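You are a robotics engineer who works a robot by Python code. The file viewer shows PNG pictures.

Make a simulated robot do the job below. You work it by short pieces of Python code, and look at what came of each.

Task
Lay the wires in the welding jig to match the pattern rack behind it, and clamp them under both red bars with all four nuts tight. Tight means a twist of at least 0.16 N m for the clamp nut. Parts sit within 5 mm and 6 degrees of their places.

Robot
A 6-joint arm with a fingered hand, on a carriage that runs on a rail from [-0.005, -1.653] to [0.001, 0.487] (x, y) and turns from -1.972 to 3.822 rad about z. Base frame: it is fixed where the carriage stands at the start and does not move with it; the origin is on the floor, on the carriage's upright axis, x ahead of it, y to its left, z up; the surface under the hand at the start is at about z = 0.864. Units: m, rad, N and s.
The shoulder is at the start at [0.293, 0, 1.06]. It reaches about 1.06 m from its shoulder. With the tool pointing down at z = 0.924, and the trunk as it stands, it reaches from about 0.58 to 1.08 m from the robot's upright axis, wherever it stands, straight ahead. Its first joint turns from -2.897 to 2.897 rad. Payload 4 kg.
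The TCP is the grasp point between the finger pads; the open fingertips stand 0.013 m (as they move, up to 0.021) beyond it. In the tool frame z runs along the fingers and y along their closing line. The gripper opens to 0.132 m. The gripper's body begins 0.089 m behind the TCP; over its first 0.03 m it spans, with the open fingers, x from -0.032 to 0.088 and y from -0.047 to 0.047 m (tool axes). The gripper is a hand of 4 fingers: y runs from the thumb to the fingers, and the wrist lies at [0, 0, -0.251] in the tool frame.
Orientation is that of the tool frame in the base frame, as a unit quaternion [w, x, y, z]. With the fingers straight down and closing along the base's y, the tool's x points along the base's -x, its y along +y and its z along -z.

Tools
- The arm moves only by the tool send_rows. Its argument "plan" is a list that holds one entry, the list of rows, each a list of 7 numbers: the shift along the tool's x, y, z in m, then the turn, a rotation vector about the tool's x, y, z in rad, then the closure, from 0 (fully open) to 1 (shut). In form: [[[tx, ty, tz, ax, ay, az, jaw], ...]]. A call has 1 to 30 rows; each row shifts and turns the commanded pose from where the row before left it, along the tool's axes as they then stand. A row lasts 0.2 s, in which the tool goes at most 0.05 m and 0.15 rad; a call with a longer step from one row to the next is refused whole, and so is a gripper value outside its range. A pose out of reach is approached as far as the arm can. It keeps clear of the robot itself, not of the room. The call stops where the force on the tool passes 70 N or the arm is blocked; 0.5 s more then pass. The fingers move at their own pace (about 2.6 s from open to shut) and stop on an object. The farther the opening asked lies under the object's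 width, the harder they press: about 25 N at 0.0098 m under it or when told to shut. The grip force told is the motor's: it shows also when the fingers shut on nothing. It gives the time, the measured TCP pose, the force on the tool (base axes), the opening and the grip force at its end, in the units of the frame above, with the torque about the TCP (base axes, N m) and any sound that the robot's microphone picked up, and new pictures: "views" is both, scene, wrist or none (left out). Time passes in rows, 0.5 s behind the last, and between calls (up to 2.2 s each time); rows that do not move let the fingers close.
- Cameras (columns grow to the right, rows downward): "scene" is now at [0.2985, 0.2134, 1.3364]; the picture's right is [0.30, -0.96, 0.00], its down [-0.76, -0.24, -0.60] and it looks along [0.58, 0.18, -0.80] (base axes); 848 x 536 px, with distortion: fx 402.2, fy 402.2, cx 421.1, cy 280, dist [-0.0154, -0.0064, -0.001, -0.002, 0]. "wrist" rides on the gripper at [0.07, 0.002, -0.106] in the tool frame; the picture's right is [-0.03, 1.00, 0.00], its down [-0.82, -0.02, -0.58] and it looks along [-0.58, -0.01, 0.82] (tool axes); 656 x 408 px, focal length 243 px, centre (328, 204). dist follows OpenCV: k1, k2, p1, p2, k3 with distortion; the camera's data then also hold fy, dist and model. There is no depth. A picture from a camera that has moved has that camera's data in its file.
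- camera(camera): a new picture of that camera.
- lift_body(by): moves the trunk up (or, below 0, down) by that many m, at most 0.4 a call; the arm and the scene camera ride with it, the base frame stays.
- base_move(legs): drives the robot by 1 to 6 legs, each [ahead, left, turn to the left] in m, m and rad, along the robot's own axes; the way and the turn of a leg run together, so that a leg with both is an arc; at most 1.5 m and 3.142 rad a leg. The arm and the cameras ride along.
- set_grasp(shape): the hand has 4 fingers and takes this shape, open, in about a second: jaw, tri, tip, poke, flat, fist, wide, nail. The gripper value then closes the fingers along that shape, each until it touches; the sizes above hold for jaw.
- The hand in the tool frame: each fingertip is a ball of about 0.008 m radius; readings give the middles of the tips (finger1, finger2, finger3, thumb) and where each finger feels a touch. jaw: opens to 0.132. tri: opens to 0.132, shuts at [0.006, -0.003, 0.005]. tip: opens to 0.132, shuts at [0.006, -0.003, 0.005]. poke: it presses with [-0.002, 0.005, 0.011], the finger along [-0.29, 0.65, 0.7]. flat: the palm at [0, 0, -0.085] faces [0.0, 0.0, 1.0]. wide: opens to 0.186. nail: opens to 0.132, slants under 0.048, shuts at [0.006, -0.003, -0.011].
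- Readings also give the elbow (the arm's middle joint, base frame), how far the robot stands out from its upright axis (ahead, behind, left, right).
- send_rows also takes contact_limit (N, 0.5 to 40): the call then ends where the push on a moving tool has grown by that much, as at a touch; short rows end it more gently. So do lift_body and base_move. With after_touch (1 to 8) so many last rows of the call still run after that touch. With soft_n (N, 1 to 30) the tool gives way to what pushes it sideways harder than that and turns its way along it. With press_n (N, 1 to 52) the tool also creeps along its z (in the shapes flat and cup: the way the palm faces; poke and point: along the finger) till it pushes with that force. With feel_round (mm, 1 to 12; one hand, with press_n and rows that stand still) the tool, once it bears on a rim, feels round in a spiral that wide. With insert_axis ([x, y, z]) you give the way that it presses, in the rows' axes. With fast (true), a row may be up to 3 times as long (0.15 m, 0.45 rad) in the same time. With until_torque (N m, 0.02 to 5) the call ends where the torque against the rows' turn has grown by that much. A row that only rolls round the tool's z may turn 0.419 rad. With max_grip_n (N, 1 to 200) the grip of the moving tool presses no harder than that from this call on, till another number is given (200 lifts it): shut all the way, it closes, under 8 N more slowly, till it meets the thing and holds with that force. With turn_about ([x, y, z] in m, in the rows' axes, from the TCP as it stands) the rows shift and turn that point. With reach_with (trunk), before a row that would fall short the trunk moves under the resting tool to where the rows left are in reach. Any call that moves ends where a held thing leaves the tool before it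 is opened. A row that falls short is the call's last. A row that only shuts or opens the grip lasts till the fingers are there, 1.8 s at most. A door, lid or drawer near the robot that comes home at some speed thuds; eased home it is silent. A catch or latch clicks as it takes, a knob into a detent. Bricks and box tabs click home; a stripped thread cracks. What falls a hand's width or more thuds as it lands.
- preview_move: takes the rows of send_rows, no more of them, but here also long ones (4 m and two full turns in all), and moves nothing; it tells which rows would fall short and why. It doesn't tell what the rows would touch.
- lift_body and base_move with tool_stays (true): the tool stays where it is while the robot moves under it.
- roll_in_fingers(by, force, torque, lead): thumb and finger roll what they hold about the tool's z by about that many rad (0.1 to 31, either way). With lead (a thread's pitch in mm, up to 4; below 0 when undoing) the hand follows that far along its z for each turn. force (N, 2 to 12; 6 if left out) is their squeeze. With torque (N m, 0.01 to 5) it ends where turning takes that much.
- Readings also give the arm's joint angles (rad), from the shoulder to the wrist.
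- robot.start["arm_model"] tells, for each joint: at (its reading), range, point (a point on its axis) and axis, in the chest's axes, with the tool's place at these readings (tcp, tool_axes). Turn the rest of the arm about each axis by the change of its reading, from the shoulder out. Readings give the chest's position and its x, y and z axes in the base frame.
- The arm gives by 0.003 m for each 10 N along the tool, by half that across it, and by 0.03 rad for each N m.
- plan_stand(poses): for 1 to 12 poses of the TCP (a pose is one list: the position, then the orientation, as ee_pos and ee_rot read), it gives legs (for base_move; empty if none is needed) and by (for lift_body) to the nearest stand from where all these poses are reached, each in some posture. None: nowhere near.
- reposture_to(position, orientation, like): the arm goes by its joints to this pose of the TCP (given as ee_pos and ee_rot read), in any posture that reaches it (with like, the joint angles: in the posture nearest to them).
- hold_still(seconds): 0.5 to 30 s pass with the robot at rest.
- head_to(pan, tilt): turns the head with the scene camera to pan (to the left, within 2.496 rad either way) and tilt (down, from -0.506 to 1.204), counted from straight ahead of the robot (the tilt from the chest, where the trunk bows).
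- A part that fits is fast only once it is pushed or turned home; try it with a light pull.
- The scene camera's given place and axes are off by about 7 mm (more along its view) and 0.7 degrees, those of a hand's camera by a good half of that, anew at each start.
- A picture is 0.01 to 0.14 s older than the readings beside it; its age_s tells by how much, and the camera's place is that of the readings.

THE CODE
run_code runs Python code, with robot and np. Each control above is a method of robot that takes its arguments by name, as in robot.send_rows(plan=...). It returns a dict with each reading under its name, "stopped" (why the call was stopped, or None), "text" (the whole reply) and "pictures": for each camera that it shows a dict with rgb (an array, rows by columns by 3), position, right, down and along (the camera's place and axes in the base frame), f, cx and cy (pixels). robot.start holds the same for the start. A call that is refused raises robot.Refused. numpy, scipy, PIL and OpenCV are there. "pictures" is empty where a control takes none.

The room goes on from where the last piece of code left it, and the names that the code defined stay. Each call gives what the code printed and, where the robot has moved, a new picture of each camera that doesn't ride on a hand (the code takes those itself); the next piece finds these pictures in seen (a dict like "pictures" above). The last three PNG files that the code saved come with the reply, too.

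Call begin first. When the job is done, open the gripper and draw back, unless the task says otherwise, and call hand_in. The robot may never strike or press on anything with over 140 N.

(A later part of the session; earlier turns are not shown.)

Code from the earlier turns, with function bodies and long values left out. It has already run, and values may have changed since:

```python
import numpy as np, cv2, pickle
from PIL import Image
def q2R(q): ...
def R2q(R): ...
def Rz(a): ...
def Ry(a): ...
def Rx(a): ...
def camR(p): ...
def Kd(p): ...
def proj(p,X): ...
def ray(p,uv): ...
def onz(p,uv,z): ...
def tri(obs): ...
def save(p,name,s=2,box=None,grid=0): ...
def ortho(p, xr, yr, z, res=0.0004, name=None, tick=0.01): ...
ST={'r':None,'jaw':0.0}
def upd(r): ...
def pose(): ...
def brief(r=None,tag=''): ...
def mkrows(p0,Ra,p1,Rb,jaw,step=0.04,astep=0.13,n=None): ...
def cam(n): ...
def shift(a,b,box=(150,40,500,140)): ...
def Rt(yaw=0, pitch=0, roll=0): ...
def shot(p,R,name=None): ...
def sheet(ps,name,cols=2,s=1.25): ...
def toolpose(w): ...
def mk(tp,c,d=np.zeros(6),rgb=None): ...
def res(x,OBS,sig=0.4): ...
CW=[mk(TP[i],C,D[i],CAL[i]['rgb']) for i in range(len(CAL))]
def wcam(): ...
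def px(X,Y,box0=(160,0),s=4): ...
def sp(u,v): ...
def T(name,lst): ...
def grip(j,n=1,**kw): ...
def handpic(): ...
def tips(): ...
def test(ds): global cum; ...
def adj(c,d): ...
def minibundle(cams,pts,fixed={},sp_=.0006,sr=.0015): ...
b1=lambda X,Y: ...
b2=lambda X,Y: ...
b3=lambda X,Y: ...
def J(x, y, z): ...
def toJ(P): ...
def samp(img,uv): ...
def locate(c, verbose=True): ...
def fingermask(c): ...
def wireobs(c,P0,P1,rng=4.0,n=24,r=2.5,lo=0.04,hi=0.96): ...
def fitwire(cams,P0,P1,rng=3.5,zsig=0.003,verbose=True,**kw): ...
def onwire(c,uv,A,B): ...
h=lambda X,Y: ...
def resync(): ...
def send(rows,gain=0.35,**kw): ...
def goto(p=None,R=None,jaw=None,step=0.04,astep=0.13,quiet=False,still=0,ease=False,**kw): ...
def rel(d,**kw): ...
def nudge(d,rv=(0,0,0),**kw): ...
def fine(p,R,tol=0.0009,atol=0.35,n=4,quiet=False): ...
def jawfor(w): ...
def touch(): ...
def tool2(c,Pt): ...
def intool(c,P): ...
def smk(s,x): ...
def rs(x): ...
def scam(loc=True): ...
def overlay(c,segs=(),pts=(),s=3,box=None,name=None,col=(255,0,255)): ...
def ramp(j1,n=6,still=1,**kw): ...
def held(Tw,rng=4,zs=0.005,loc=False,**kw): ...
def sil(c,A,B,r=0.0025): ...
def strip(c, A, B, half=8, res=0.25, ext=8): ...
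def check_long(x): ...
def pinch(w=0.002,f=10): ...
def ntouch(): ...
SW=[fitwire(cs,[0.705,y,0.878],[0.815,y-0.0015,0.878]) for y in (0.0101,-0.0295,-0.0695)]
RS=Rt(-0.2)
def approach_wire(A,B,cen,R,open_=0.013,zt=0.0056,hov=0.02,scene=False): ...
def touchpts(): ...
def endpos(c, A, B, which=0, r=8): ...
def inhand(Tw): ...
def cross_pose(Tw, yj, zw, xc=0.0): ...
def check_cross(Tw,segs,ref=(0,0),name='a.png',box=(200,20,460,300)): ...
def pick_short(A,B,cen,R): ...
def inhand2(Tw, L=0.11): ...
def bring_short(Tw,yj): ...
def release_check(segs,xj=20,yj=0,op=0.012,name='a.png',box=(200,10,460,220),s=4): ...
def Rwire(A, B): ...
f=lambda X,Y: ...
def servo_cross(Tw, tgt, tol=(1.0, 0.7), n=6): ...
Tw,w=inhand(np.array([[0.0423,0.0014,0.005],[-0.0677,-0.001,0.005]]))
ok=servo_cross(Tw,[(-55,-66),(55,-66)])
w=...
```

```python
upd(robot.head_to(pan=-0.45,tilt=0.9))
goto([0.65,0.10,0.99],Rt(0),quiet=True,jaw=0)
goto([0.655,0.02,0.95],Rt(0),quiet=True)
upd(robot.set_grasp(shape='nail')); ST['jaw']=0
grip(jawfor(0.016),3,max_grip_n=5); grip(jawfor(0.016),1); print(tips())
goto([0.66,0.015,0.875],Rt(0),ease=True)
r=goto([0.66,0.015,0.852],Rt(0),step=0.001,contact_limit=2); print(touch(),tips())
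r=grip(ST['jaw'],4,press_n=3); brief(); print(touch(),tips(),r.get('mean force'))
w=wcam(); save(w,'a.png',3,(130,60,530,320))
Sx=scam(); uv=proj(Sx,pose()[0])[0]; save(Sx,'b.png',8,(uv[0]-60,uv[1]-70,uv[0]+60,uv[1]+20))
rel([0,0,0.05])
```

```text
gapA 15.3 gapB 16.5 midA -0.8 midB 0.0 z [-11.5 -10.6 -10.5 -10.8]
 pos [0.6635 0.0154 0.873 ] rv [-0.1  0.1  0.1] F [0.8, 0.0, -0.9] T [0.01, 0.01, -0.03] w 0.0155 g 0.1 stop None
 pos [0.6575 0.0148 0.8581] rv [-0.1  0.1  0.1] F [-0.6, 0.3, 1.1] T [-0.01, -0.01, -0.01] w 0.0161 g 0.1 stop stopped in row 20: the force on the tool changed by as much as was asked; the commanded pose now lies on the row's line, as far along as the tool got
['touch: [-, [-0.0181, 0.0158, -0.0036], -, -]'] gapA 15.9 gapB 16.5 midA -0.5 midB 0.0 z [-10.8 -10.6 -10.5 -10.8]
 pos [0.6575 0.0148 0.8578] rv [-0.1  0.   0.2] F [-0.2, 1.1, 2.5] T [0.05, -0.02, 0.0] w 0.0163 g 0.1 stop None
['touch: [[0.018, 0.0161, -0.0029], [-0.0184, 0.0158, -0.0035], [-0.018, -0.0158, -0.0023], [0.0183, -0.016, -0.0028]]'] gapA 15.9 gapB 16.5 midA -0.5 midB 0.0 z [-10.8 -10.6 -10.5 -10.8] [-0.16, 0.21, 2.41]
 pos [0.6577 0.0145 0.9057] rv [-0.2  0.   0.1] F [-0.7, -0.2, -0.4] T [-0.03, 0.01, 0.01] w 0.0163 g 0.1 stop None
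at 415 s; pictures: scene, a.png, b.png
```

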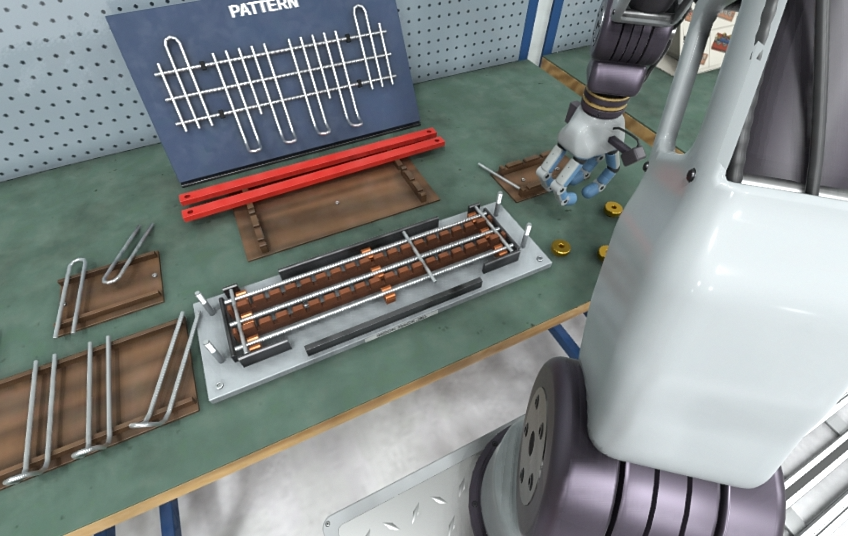

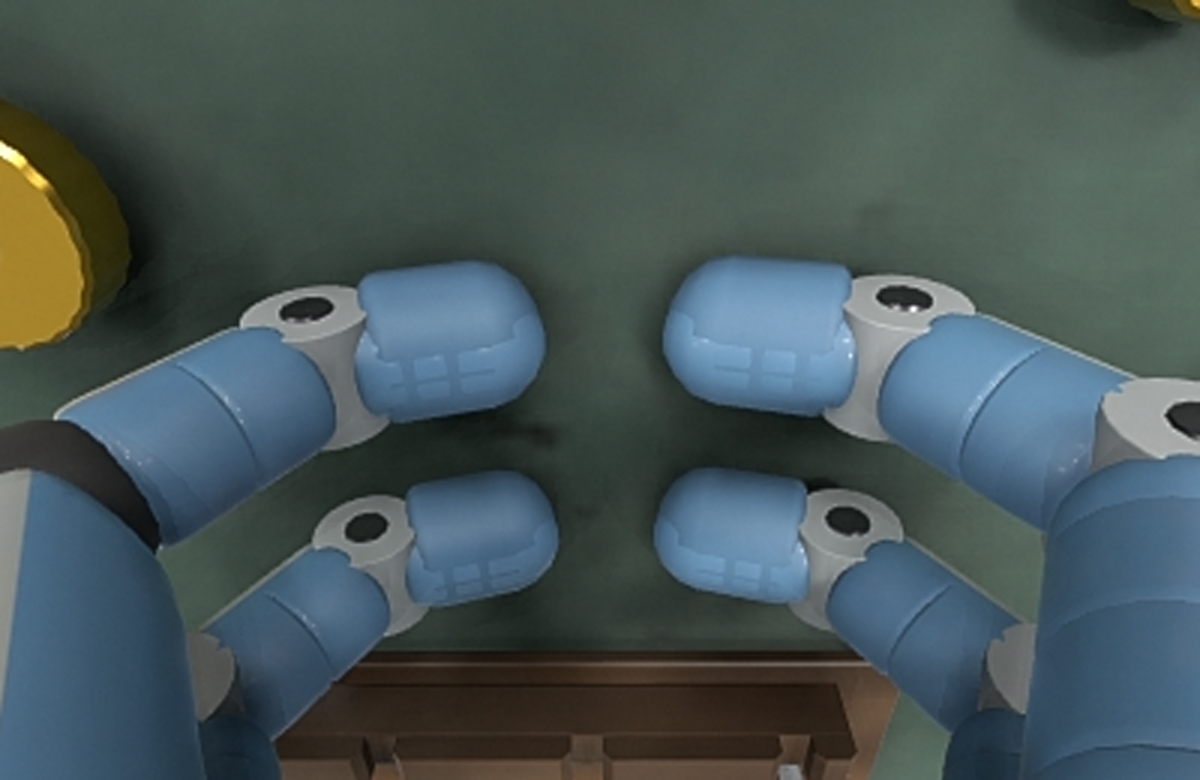

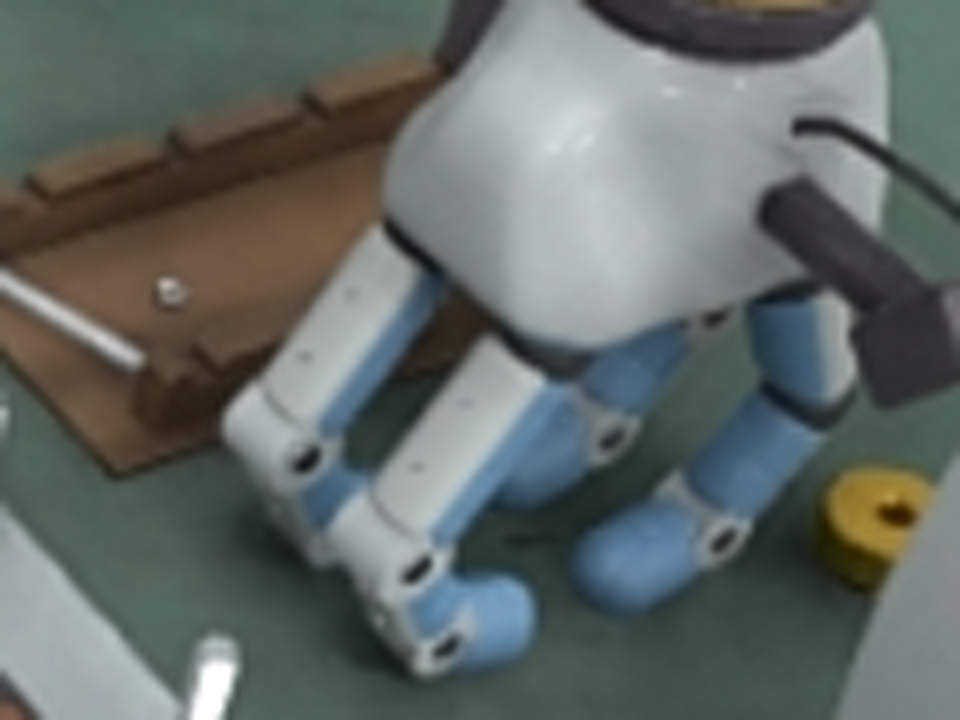

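```python
goto([0.72,0.04,0.93],Rt(0),jaw=jawfor(0.024),quiet=True)
goto([0.7953,0.0675,0.93],RS,ease=True,quiet=True)
goto([0.7953,0.0675,0.884],RS,ease=True,quiet=True); fine([0.7953,0.0675,0.884],RS); print(tips())
w=wcam(); overlay(w,sil(w,*SW[3])+[([0.79,-0.05,0.879],[0.79,0.06,0.879]),([0.80,-0.05,0.879],[0.80,0.06,0.879])],[],3,(130,30,530,320),'a.png')
r=goto([0.7953,0.0675,0.8625],RS,step=0.002,contact_limit=2); print(touch(),tips())
if not r['stopped']: fine([0.7953,0.0675,0.8625],RS)
w=wcam(); overlay(w,sil(w,*SW[3]),[],3,(130,30,530,320),'b.png'); print(touch())
```

```text
fine0 pos [0.796  0.0678 0.8835] rv [ 0.1 -0.1 -0.3] F [-0.3, 0.2, -0.5] T [0.02, -0.01, 0.01] w 0.0224 g 0.0 stop None
gapA 24.4 gapB 23.4 midA 0.0 midB 0.1 z [-11.1 -11.1 -11.  -11.3]
 pos [0.7953 0.0684 0.8629] rv [ 0.1  0.  -0.3] F [-0.5, 0.8, -0.2] T [0.01, 0.0, 0.03] w 0.0224 g 0.0 stop None
[] gapA 24.4 gapB 23.4 midA 0.0 midB 0.1 z [-11.1 -11.1 -11.  -11.3]
fine0 pos [0.7953 0.0684 0.8629] rv [ 0.1  0.  -0.3] F [-0.5, 0.8, -0.2] T [0.01, 0.0, 0.03] w 0.0224 g 0.0 stop None
[]
at 421 s; pictures: scene, a.png, b.png
```

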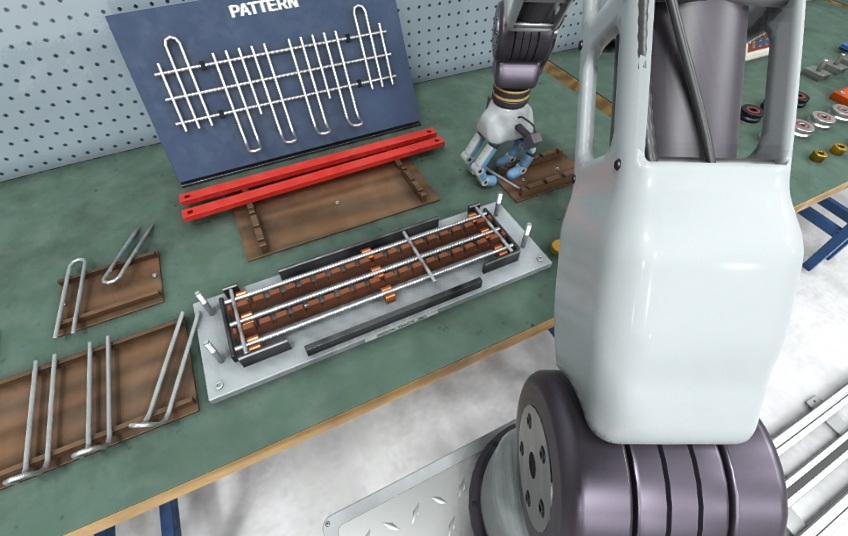

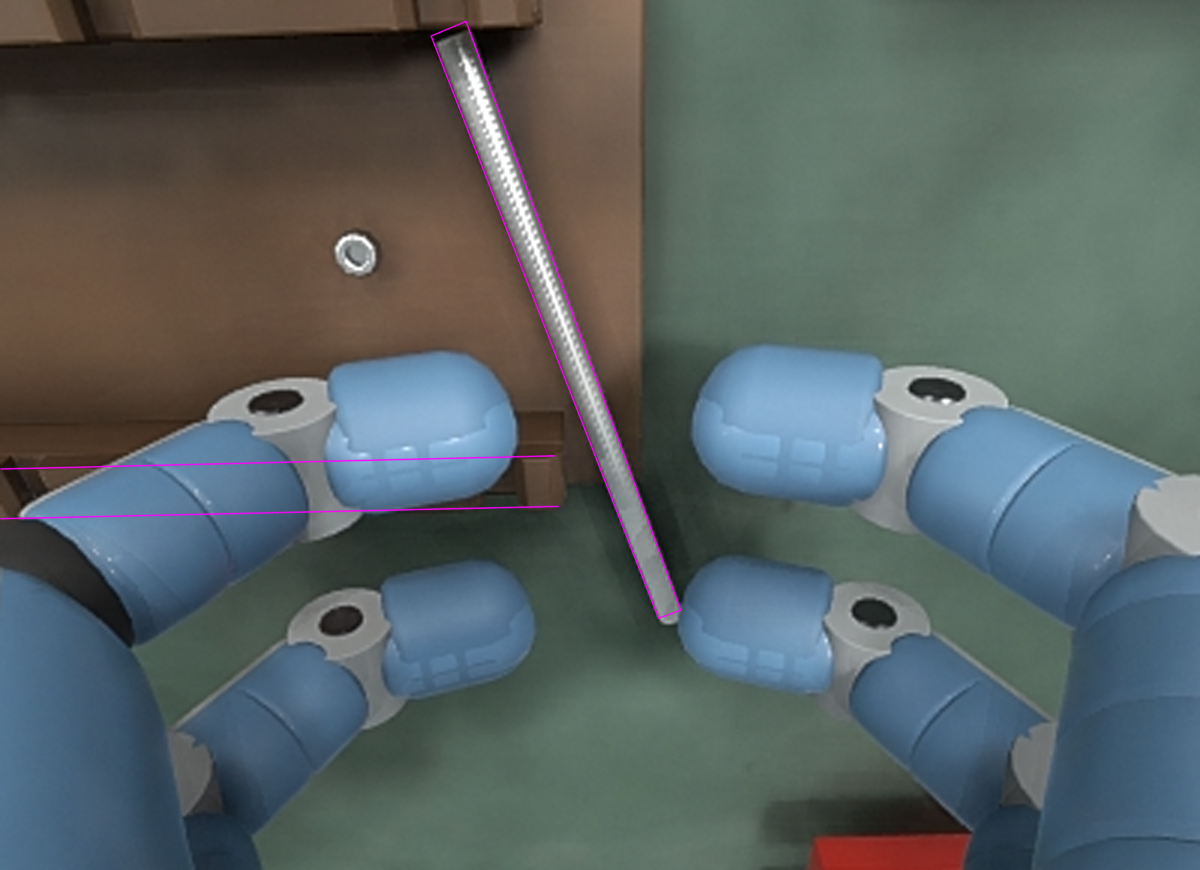

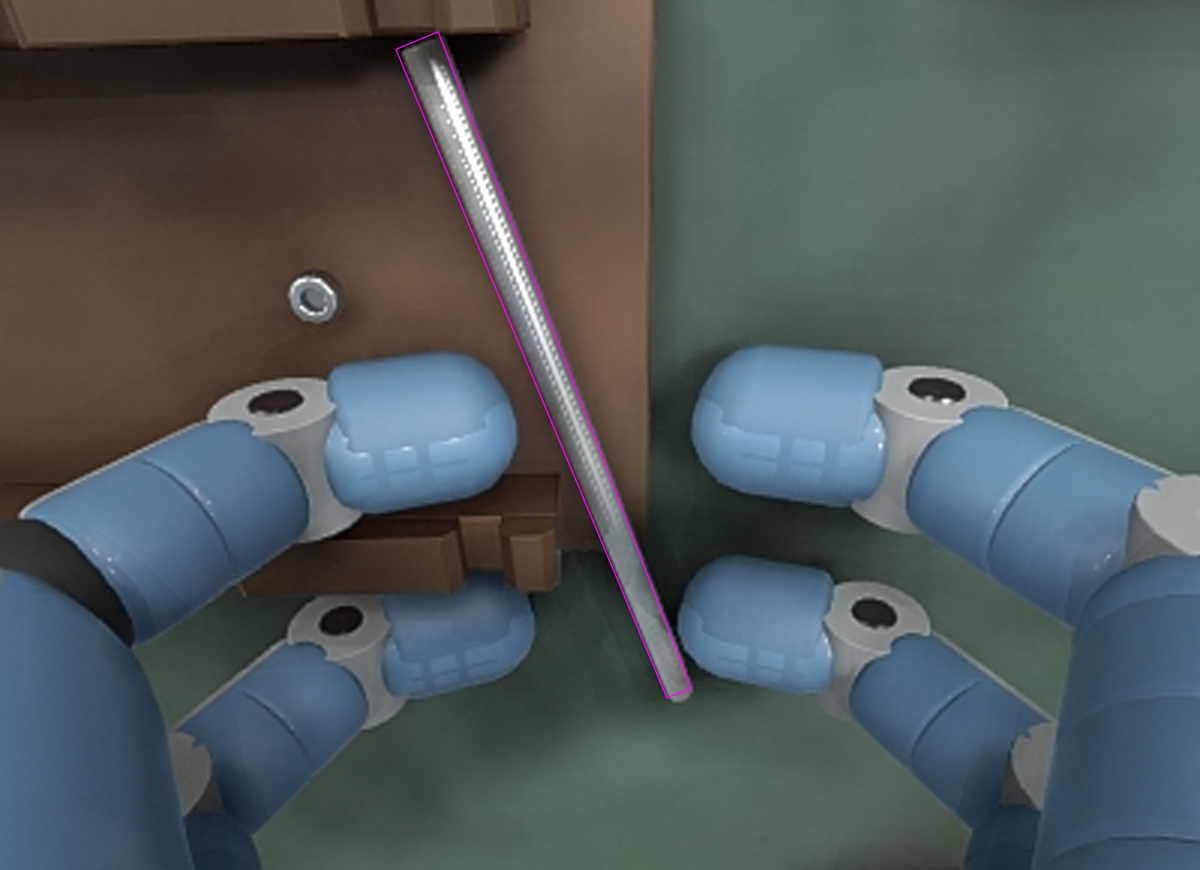

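```python
r=grip(ST['jaw'],8,press_n=1.5); brief(); print(touch(),r.get('mean force'))
ims=[]
for wd in (0.016,0.010):
    grip(jawfor(wd),1,max_grip_n=3); w=wcam(); ims.append(save(w,None,3,(200,30,460,300))); print(tips(),touch())
Image.fromarray(np.hstack(ims)).save('a.png')
```

```text
pos [0.7962 0.0678 0.8612] rv [ 0.   0.  -0.3] F [-0.1, -0.4, 1.5] T [-0.07, 0.04, 0.02] w 0.024 g 0.1 stop None
['touch: [-, -, -, [0.018, -0.0195, -0.0029]]'] [0.12, -0.08, 0.94]
gapA 16.0 gapB 15.5 midA 0.2 midB -0.1 z [-11.5 -10.9 -10.7 -11.4] ['touch: [-, -, -, [0.0177, -0.016, -0.0023]]']
gapA 6.4 gapB 5.9 midA -0.4 midB -0.3 z [-12.8 -11.4 -12.2 -11.9] ['touch: [-, -, -, [0.0199, -0.0058, -0.0072]]']
at 425 s; pictures: scene, a.png
```

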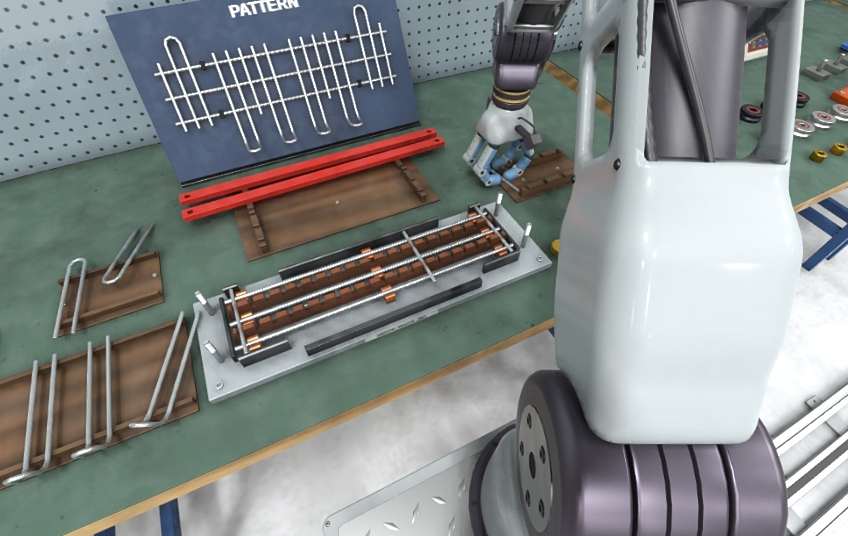

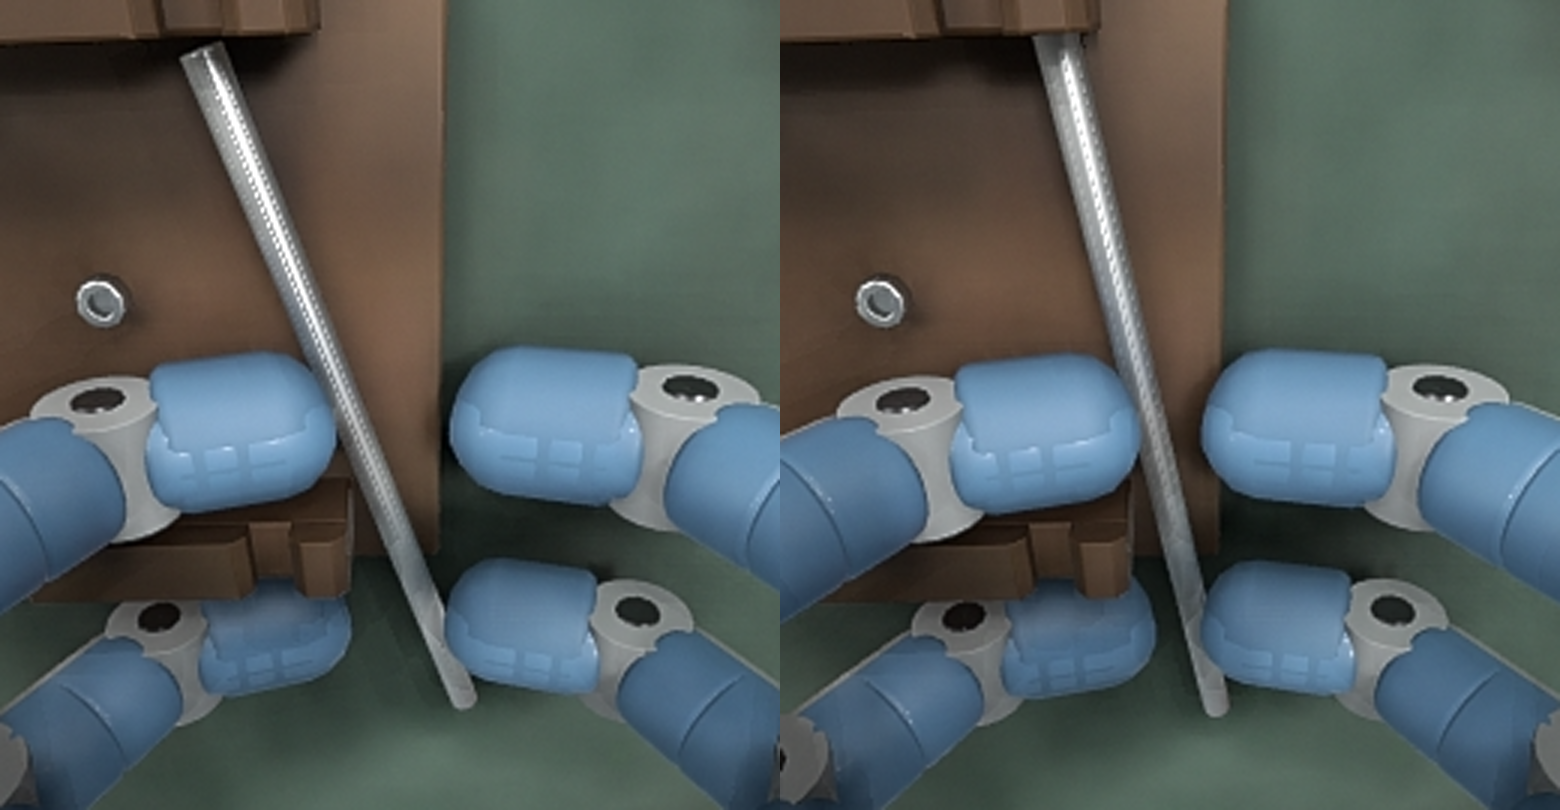

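```python
r=grip(1.0,4,max_grip_n=4,press_n=2); brief(); print(tips(),touch())
w=wcam(); save(w,'a.png',3,(200,30,460,300))
```

```text
pos [0.7959 0.0666 0.8602] rv [ 0.   0.  -0.3] F [0.9, 0.3, -0.1] T [-0.01, 0.02, -0.01] w 0.0032 g 4.1 stop None
gapA -0.3 gapB 0.1 midA -1.1 midB 0.1 z [-11.8 -11.4 -12.3 -11.6] ['touch: [[0.0171, 0.0016, -0.0069], [-0.0208, 0.0014, -0.007], [-0.0158, -0.002, -0.0076], [0.0192, -0.0033, -0.009]]']
at 427 s; pictures: scene, a.png
```

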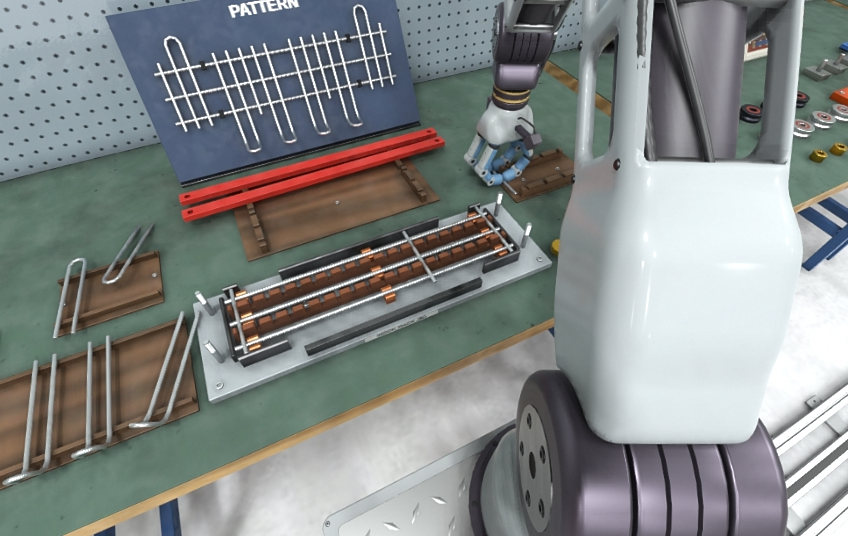

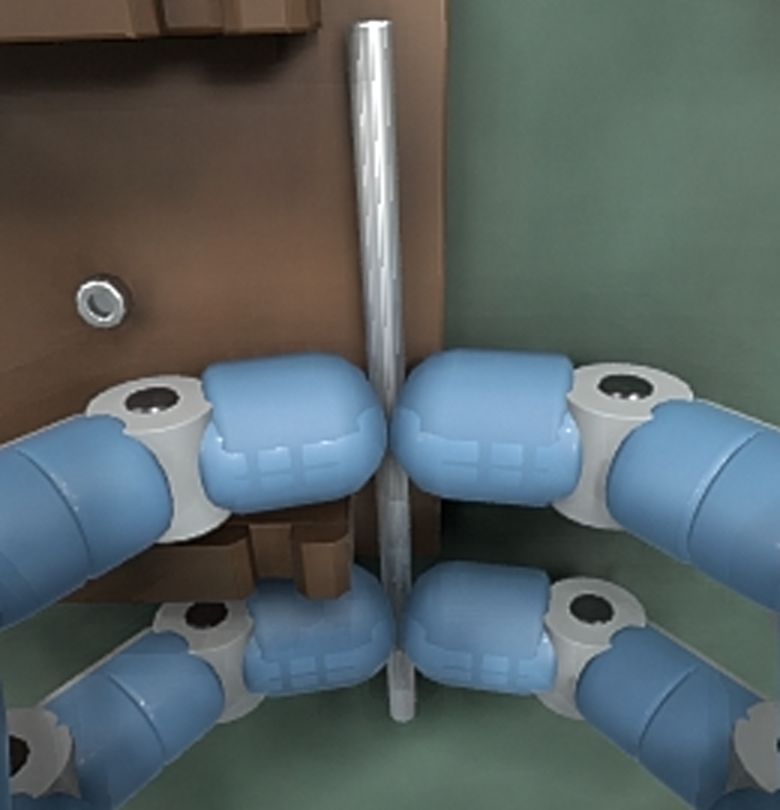

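```python
rel([0,0,0.005],step=0.002); print(tips(),touch())
upd(robot.hold_still(seconds=3)); print(tips(),touch())
w=wcam(); save(w,'a.png',3,(200,20,460,300))
```

```text
pos [0.7952 0.0672 0.865 ] rv [ 0.  -0.1 -0.3] F [-0.3, 0.8, -0.3] T [0.01, 0.01, 0.03] w 0.0032 g 4.0 stop None
gapA -0.3 gapB 0.1 midA -1.1 midB 0.1 z [-11.8 -11.4 -12.3 -11.6] ['touch: [[0.0155, 0.0019, -0.0059], [-0.0217, 0.0016, -0.007], [-0.016, -0.0019, -0.007], [0.0188, -0.0023, -0.007]]']
gapA 0.9 gapB 0.1 midA -0.4 midB 0.1 z [-11.3 -11.4 -12.3 -11.6] ['touch: [[0.0136, 0.0017, -0.0058], [-0.0213, 0.002, -0.0074], [-0.016, -0.0019, -0.007], [0.019, -0.0034, -0.0066]]']
at 431 s; pictures: scene, a.png
```

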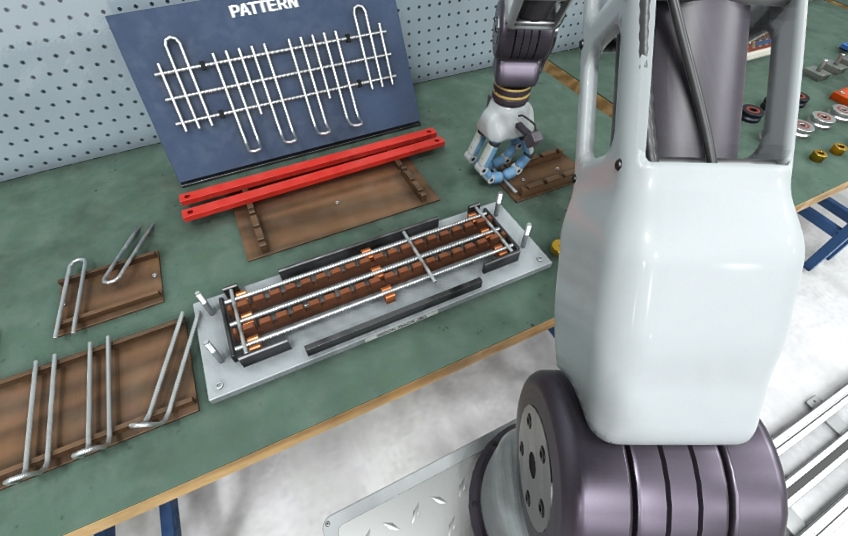

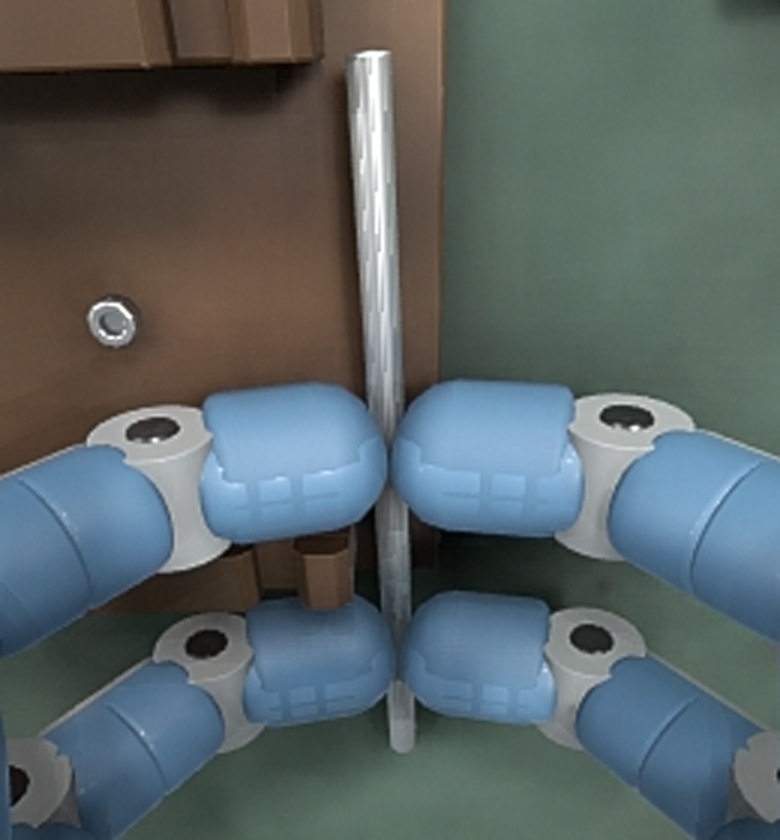

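```python
rel([0,0,0.075],step=0.008,ease=True,quiet=True); print(touch())
goto([0.74,0.20,0.94],None,step=0.025,ease=True,quiet=True)
w=wcam(); Tw=np.array([[0.065,-0.0015,-0.006],[-0.045,0.0005,-0.006]]); P=tool2(w,Tw); A,B=fitwire([w],P[0],P[1],zsig=0.0001); E,g=endpos(w,A,B,0); Tw=intool(w,[E,B+E-A]); print(Tw*1e3)
upd(robot.head_to(pan=-0.15,tilt=0.95))
p,R=cross_pose(Tw,66,0.9015)
goto(p+[0,0,0.044],R,step=0.025,ease=True,quiet=True); print(touch())
goto(p+[0,0,0.006],R,step=0.01,ease=True,quiet=True)
goto(p,R,step=0.003,contact_limit=3); print(touch())
ok=servo_cross(Tw,[(-54.7,66),(55.3,66)],tol=(0.8,0.7))
w,P=check_cross(Tw,[(-55,55,66)],name='b.png'); print(touch(),ok)
```

```text
['touch: [[0.0146, 0.0023, -0.0062], [-0.0209, 0.0021, -0.0068], [-0.0161, -0.002, -0.0071], [0.0192, -0.0027, -0.0076]]']
wire [0.6738 0.2001 0.9464] [0.7838 0.2024 0.9465] n [12] res 0.24
[[ 64.5939  -1.8304  -6.0005]
 [-45.3886   1.1313  -5.9995]]
['touch: [[0.014, 0.0026, -0.0066], [-0.0209, 0.0015, -0.0067], [-0.0163, -0.0018, -0.0066], [0.019, -0.0031, -0.0071]]']
 pos [0.6657 0.431  0.8951] rv [-0.1  0.  -1.7] F [1.1, 0.2, -0.5] T [-0.01, -0.01, 0.0] w 0.0038 g 3.9 stop None
['touch: [[0.0143, 0.0012, -0.006], [-0.0206, 0.0024, -0.0069], [-0.0161, -0.0019, -0.0056], [0.0184, -0.0029, -0.0076]]']
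err [[0.9, 0.4], [0.9, 0.3]] z [901.6 901.7]
err [[-0.2, -0.4], [-0.2, -0.3]] z [901.5 901.7]
locate n 87 d [-0.13 -0.56  0.67] [ 0.   -0.    0.01] rms mm 0.12
held in jig [[-54.5, 66.4, 901.5], [55.5, 66.4, 901.7]]
['touch: [[0.0141, 0.002, -0.006], [-0.021, 0.0018, -0.007], [-0.0162, -0.0025, -0.0062], [0.0189, -0.0034, -0.0074]]'] True
at 444 s; pictures: scene, b.png
```

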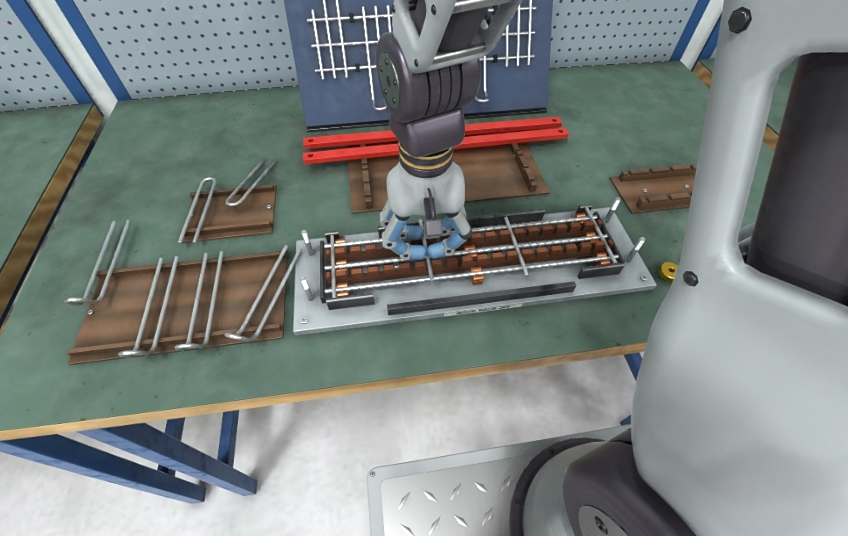

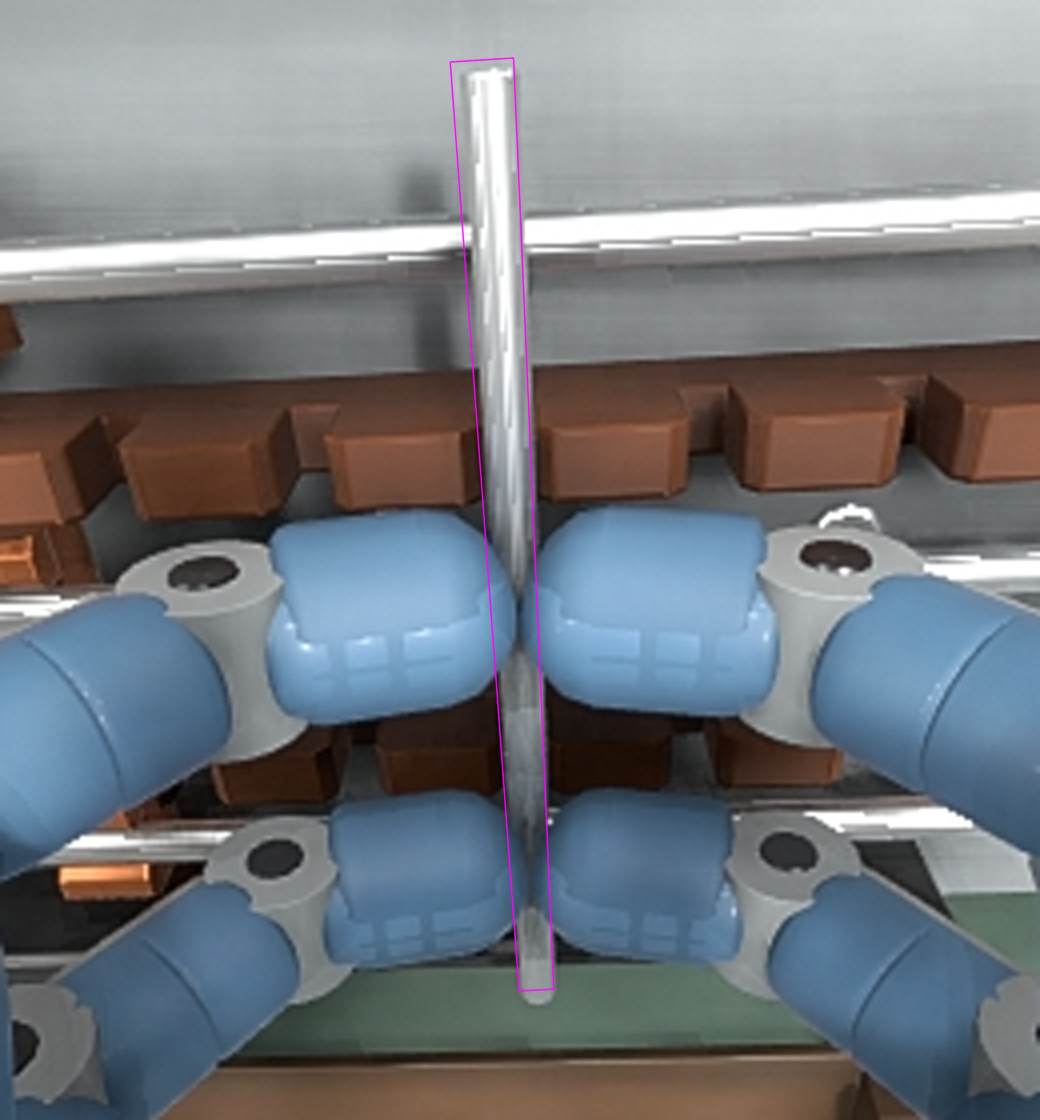

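```python
w=release_check([(-55,55,66)],20,66,op=0.016)
goto(J(20,66,1.0),Rt(0),jaw=0,quiet=True,still=3)
upd(robot.set_grasp(shape='jaw')); ST['jaw']=0
upd(robot.head_to(pan=0.25,tilt=0.95))
K=[]
for p,R in [([0.62,0.76,0.99],Rt(0)),([0.70,0.84,0.98],Rt(0)),([0.80,0.75,0.97],Rt(0)),([0.88,0.70,0.97],Rt(0)),([0.86,0.70,0.97],Rt(-90)),([0.64,0.62,0.99],Rt(-90)),([0.64,0.74,0.99],Rt(-90)),([0.70,0.86,0.99],Rt(-90))]:
    goto(p,R,quiet=True,still=1); K.append(wcam())
sheet(K[:4],'b.png'); sheet(K[4:],'c.png')
```

```text
gapA 16.4 gapB 13.5 midA 0.3 midB 0.1 z [-11.3 -11.7 -11.2 -11.2] []
locate n 216 d [-0.19 -0.48  0.19] [ 0.03 -0.01  0.03] rms mm 0.16
at 465 s; pictures: scene, a.png, b.png, c.png
```

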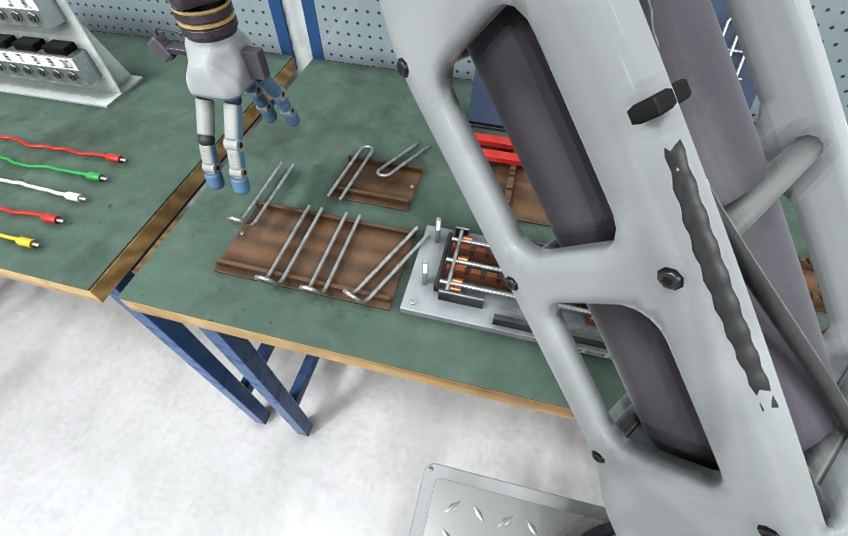

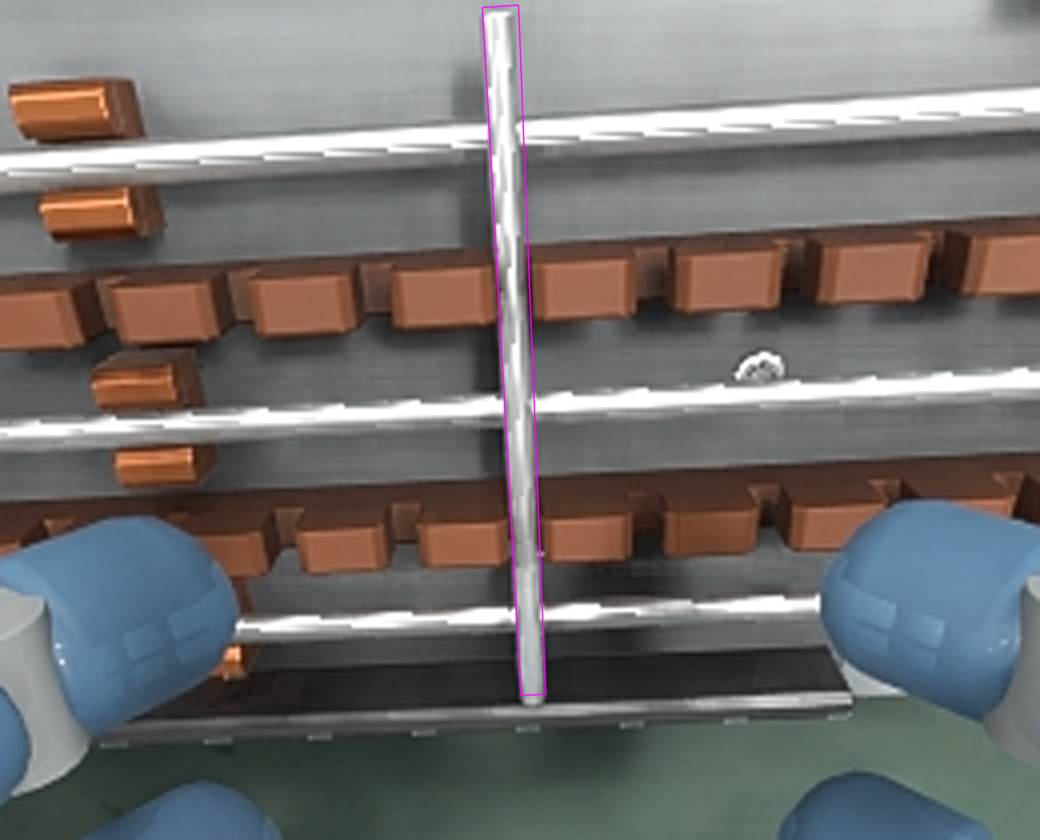

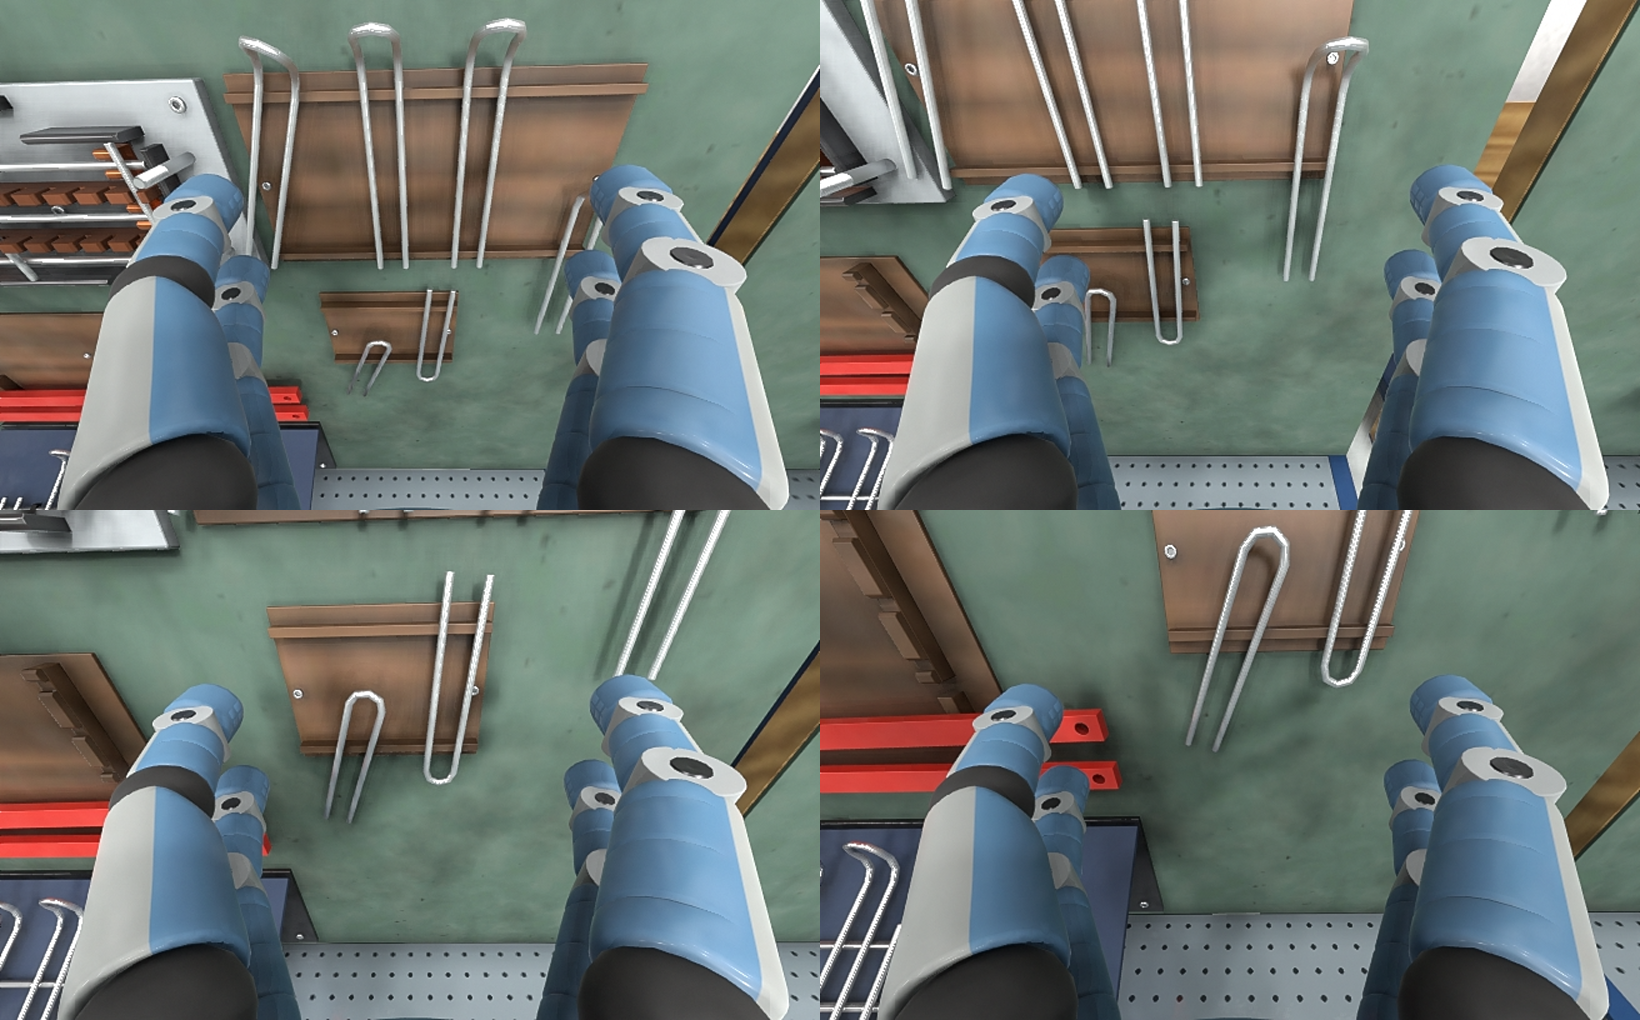

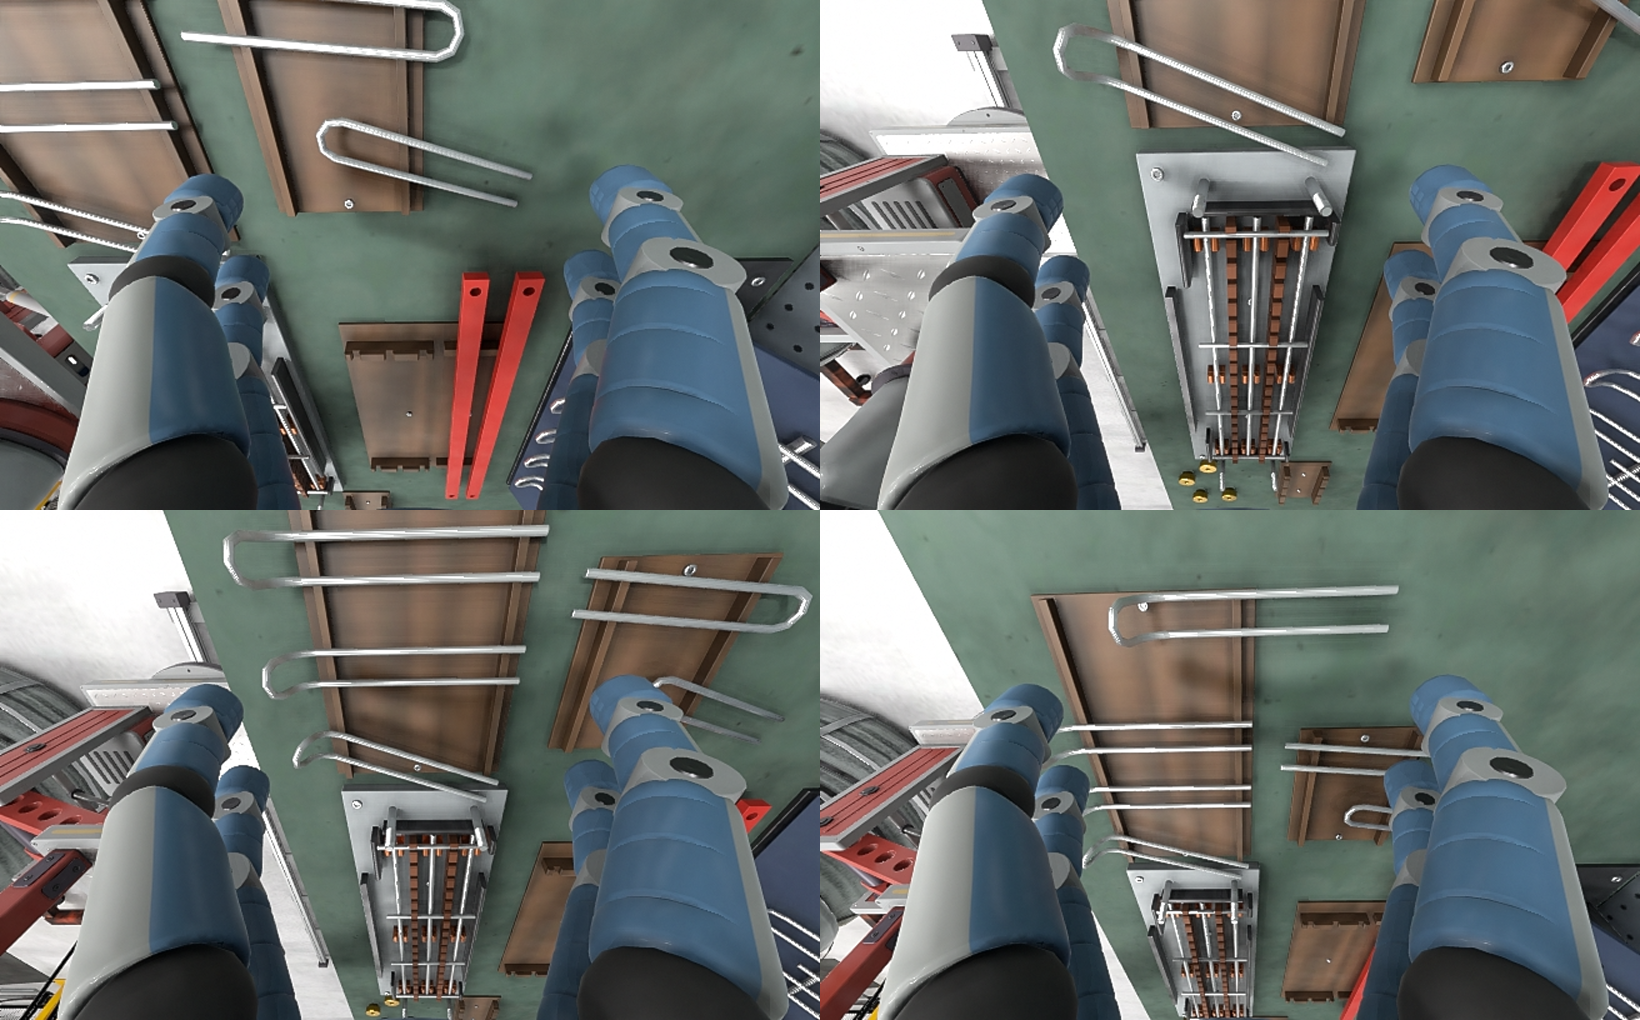

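```python
cs=K+[CW[i] for i in (3,4,16,17,18,19,20,21)]
U={}
def leg(E,d,L): 
    E=np.array(E); d=np.array(d,float); d/=np.linalg.norm(d); return fitwire(cs,E,E+d*L,rng=3.5)
U['P1']=[leg([0.7414,0.7699,0.8764],[1,-0.08,0],0.125),leg([0.7435,0.792,0.8768],[1,-0.08,0],0.125)]
U['P2']=[leg([0.9357,0.6652,0.8635],[-0.133,0.043,0.021],0.12),leg([0.9422,0.6862,0.8635],[-0.133,0.043,0.021],0.12)]
U['H1']=[leg([0.7047,0.6131,0.8765],[-0.157,0.060,0],0.135),leg([0.7134,0.6333,0.8765],[-0.157,0.060,0],0.135)]
U['H2']=[leg([0.7146,0.7265,0.8765],[-1,0,0],0.135),leg([0.7147,0.7485,0.8765],[-1,0,0],0.135)]
U['H3']=[leg([0.7149,0.7908,0.8765],[-1,0,0],0.135),leg([0.7153,0.8128,0.8765],[-1,0,0],0.135)]
U['H4']=[leg([0.8022,0.8815,0.8765],[-1,0.0,0],0.135),leg([0.8029,0.9028,0.8765],[-1,0.0,0],0.135)]
o=[ortho(c,xr,yr,0.8765,res=0.0004,tick=0.01) for c,xr,yr in [(K[6],(0.53,0.75),(0.60,0.82)),(K[0],(0.53,0.75),(0.60,0.82)),(K[7],(0.60,0.82),(0.72,0.94)),(K[4],(0.73,0.95),(0.60,0.82)),(K[2],(0.73,0.95),(0.60,0.82)),(K[1],(0.60,0.82),(0.72,0.94))]]
o=[x[:549,:549] for x in o]
Image.fromarray(np.vstack([np.hstack(o[:3]),np.hstack(o[3:])])).save('a.png')
```

```text
wire [0.7414 0.7702 0.8763] [0.8659 0.7588 0.8758] n [24, 24, 24, 13, 24, 24, 17, 24, 24, 24, 24, 24, 24] res 0.26
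wire [0.7435 0.7921 0.8762] [0.868  0.7806 0.8758] n [23, 24, 23, 13, 24, 19, 24, 23, 24, 24, 24, 24] res 0.26
wire [0.9351 0.6641 0.8617] [0.8233 0.703  0.8818] n [11, 24, 24, 24, 4, 13, 7, 18, 24, 24, 11, 24, 24, 14] res 0.30
wire [0.9414 0.6852 0.8607] [0.8296 0.7242 0.8804] n [19, 21, 24, 24, 24, 22, 3, 22, 23, 24, 8, 24, 22, 20] res 0.29
wire [0.7043 0.6122 0.8758] [0.5784 0.6607 0.8763] n [17, 11, 11, 22, 18, 14, 19, 24, 19, 17, 1, 17, 22] res 0.27
wire [0.713  0.6324 0.8761] [0.5871 0.6809 0.8762] n [23, 19, 14, 24, 24, 24, 24, 24, 24, 24, 5, 22, 24] res 0.22
wire [0.7146 0.7266 0.8762] [0.5796 0.727  0.8762] n [24, 18, 18, 24, 23, 22, 24, 24, 24, 10, 22, 24] res 0.24
wire [0.7147 0.7486 0.8761] [0.5797 0.7491 0.8765] n [24, 18, 15, 24, 24, 22, 24, 24, 17, 22, 24] res 0.36
wire [0.7149 0.7907 0.8761] [0.5799 0.7911 0.8765] n [24, 18, 24, 23, 22, 19, 24, 24, 22, 24] res 0.31
wire [0.7153 0.8127 0.8761] [0.5803 0.8131 0.8767] n [24, 18, 24, 24, 22, 21, 24, 24, 22, 24] res 0.32
wire [0.8022 0.8805 0.8758] [0.6672 0.8808 0.876 ] n [20, 24, 14, 24, 24, 11, 9, 24, 24, 12] res 0.33
wire [0.8029 0.9025 0.8758] [0.6679 0.9027 0.8762] n [11, 24, 15, 24, 11, 11, 4, 24, 24, 1] res 0.28
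at 465 s; pictures: a.png
```

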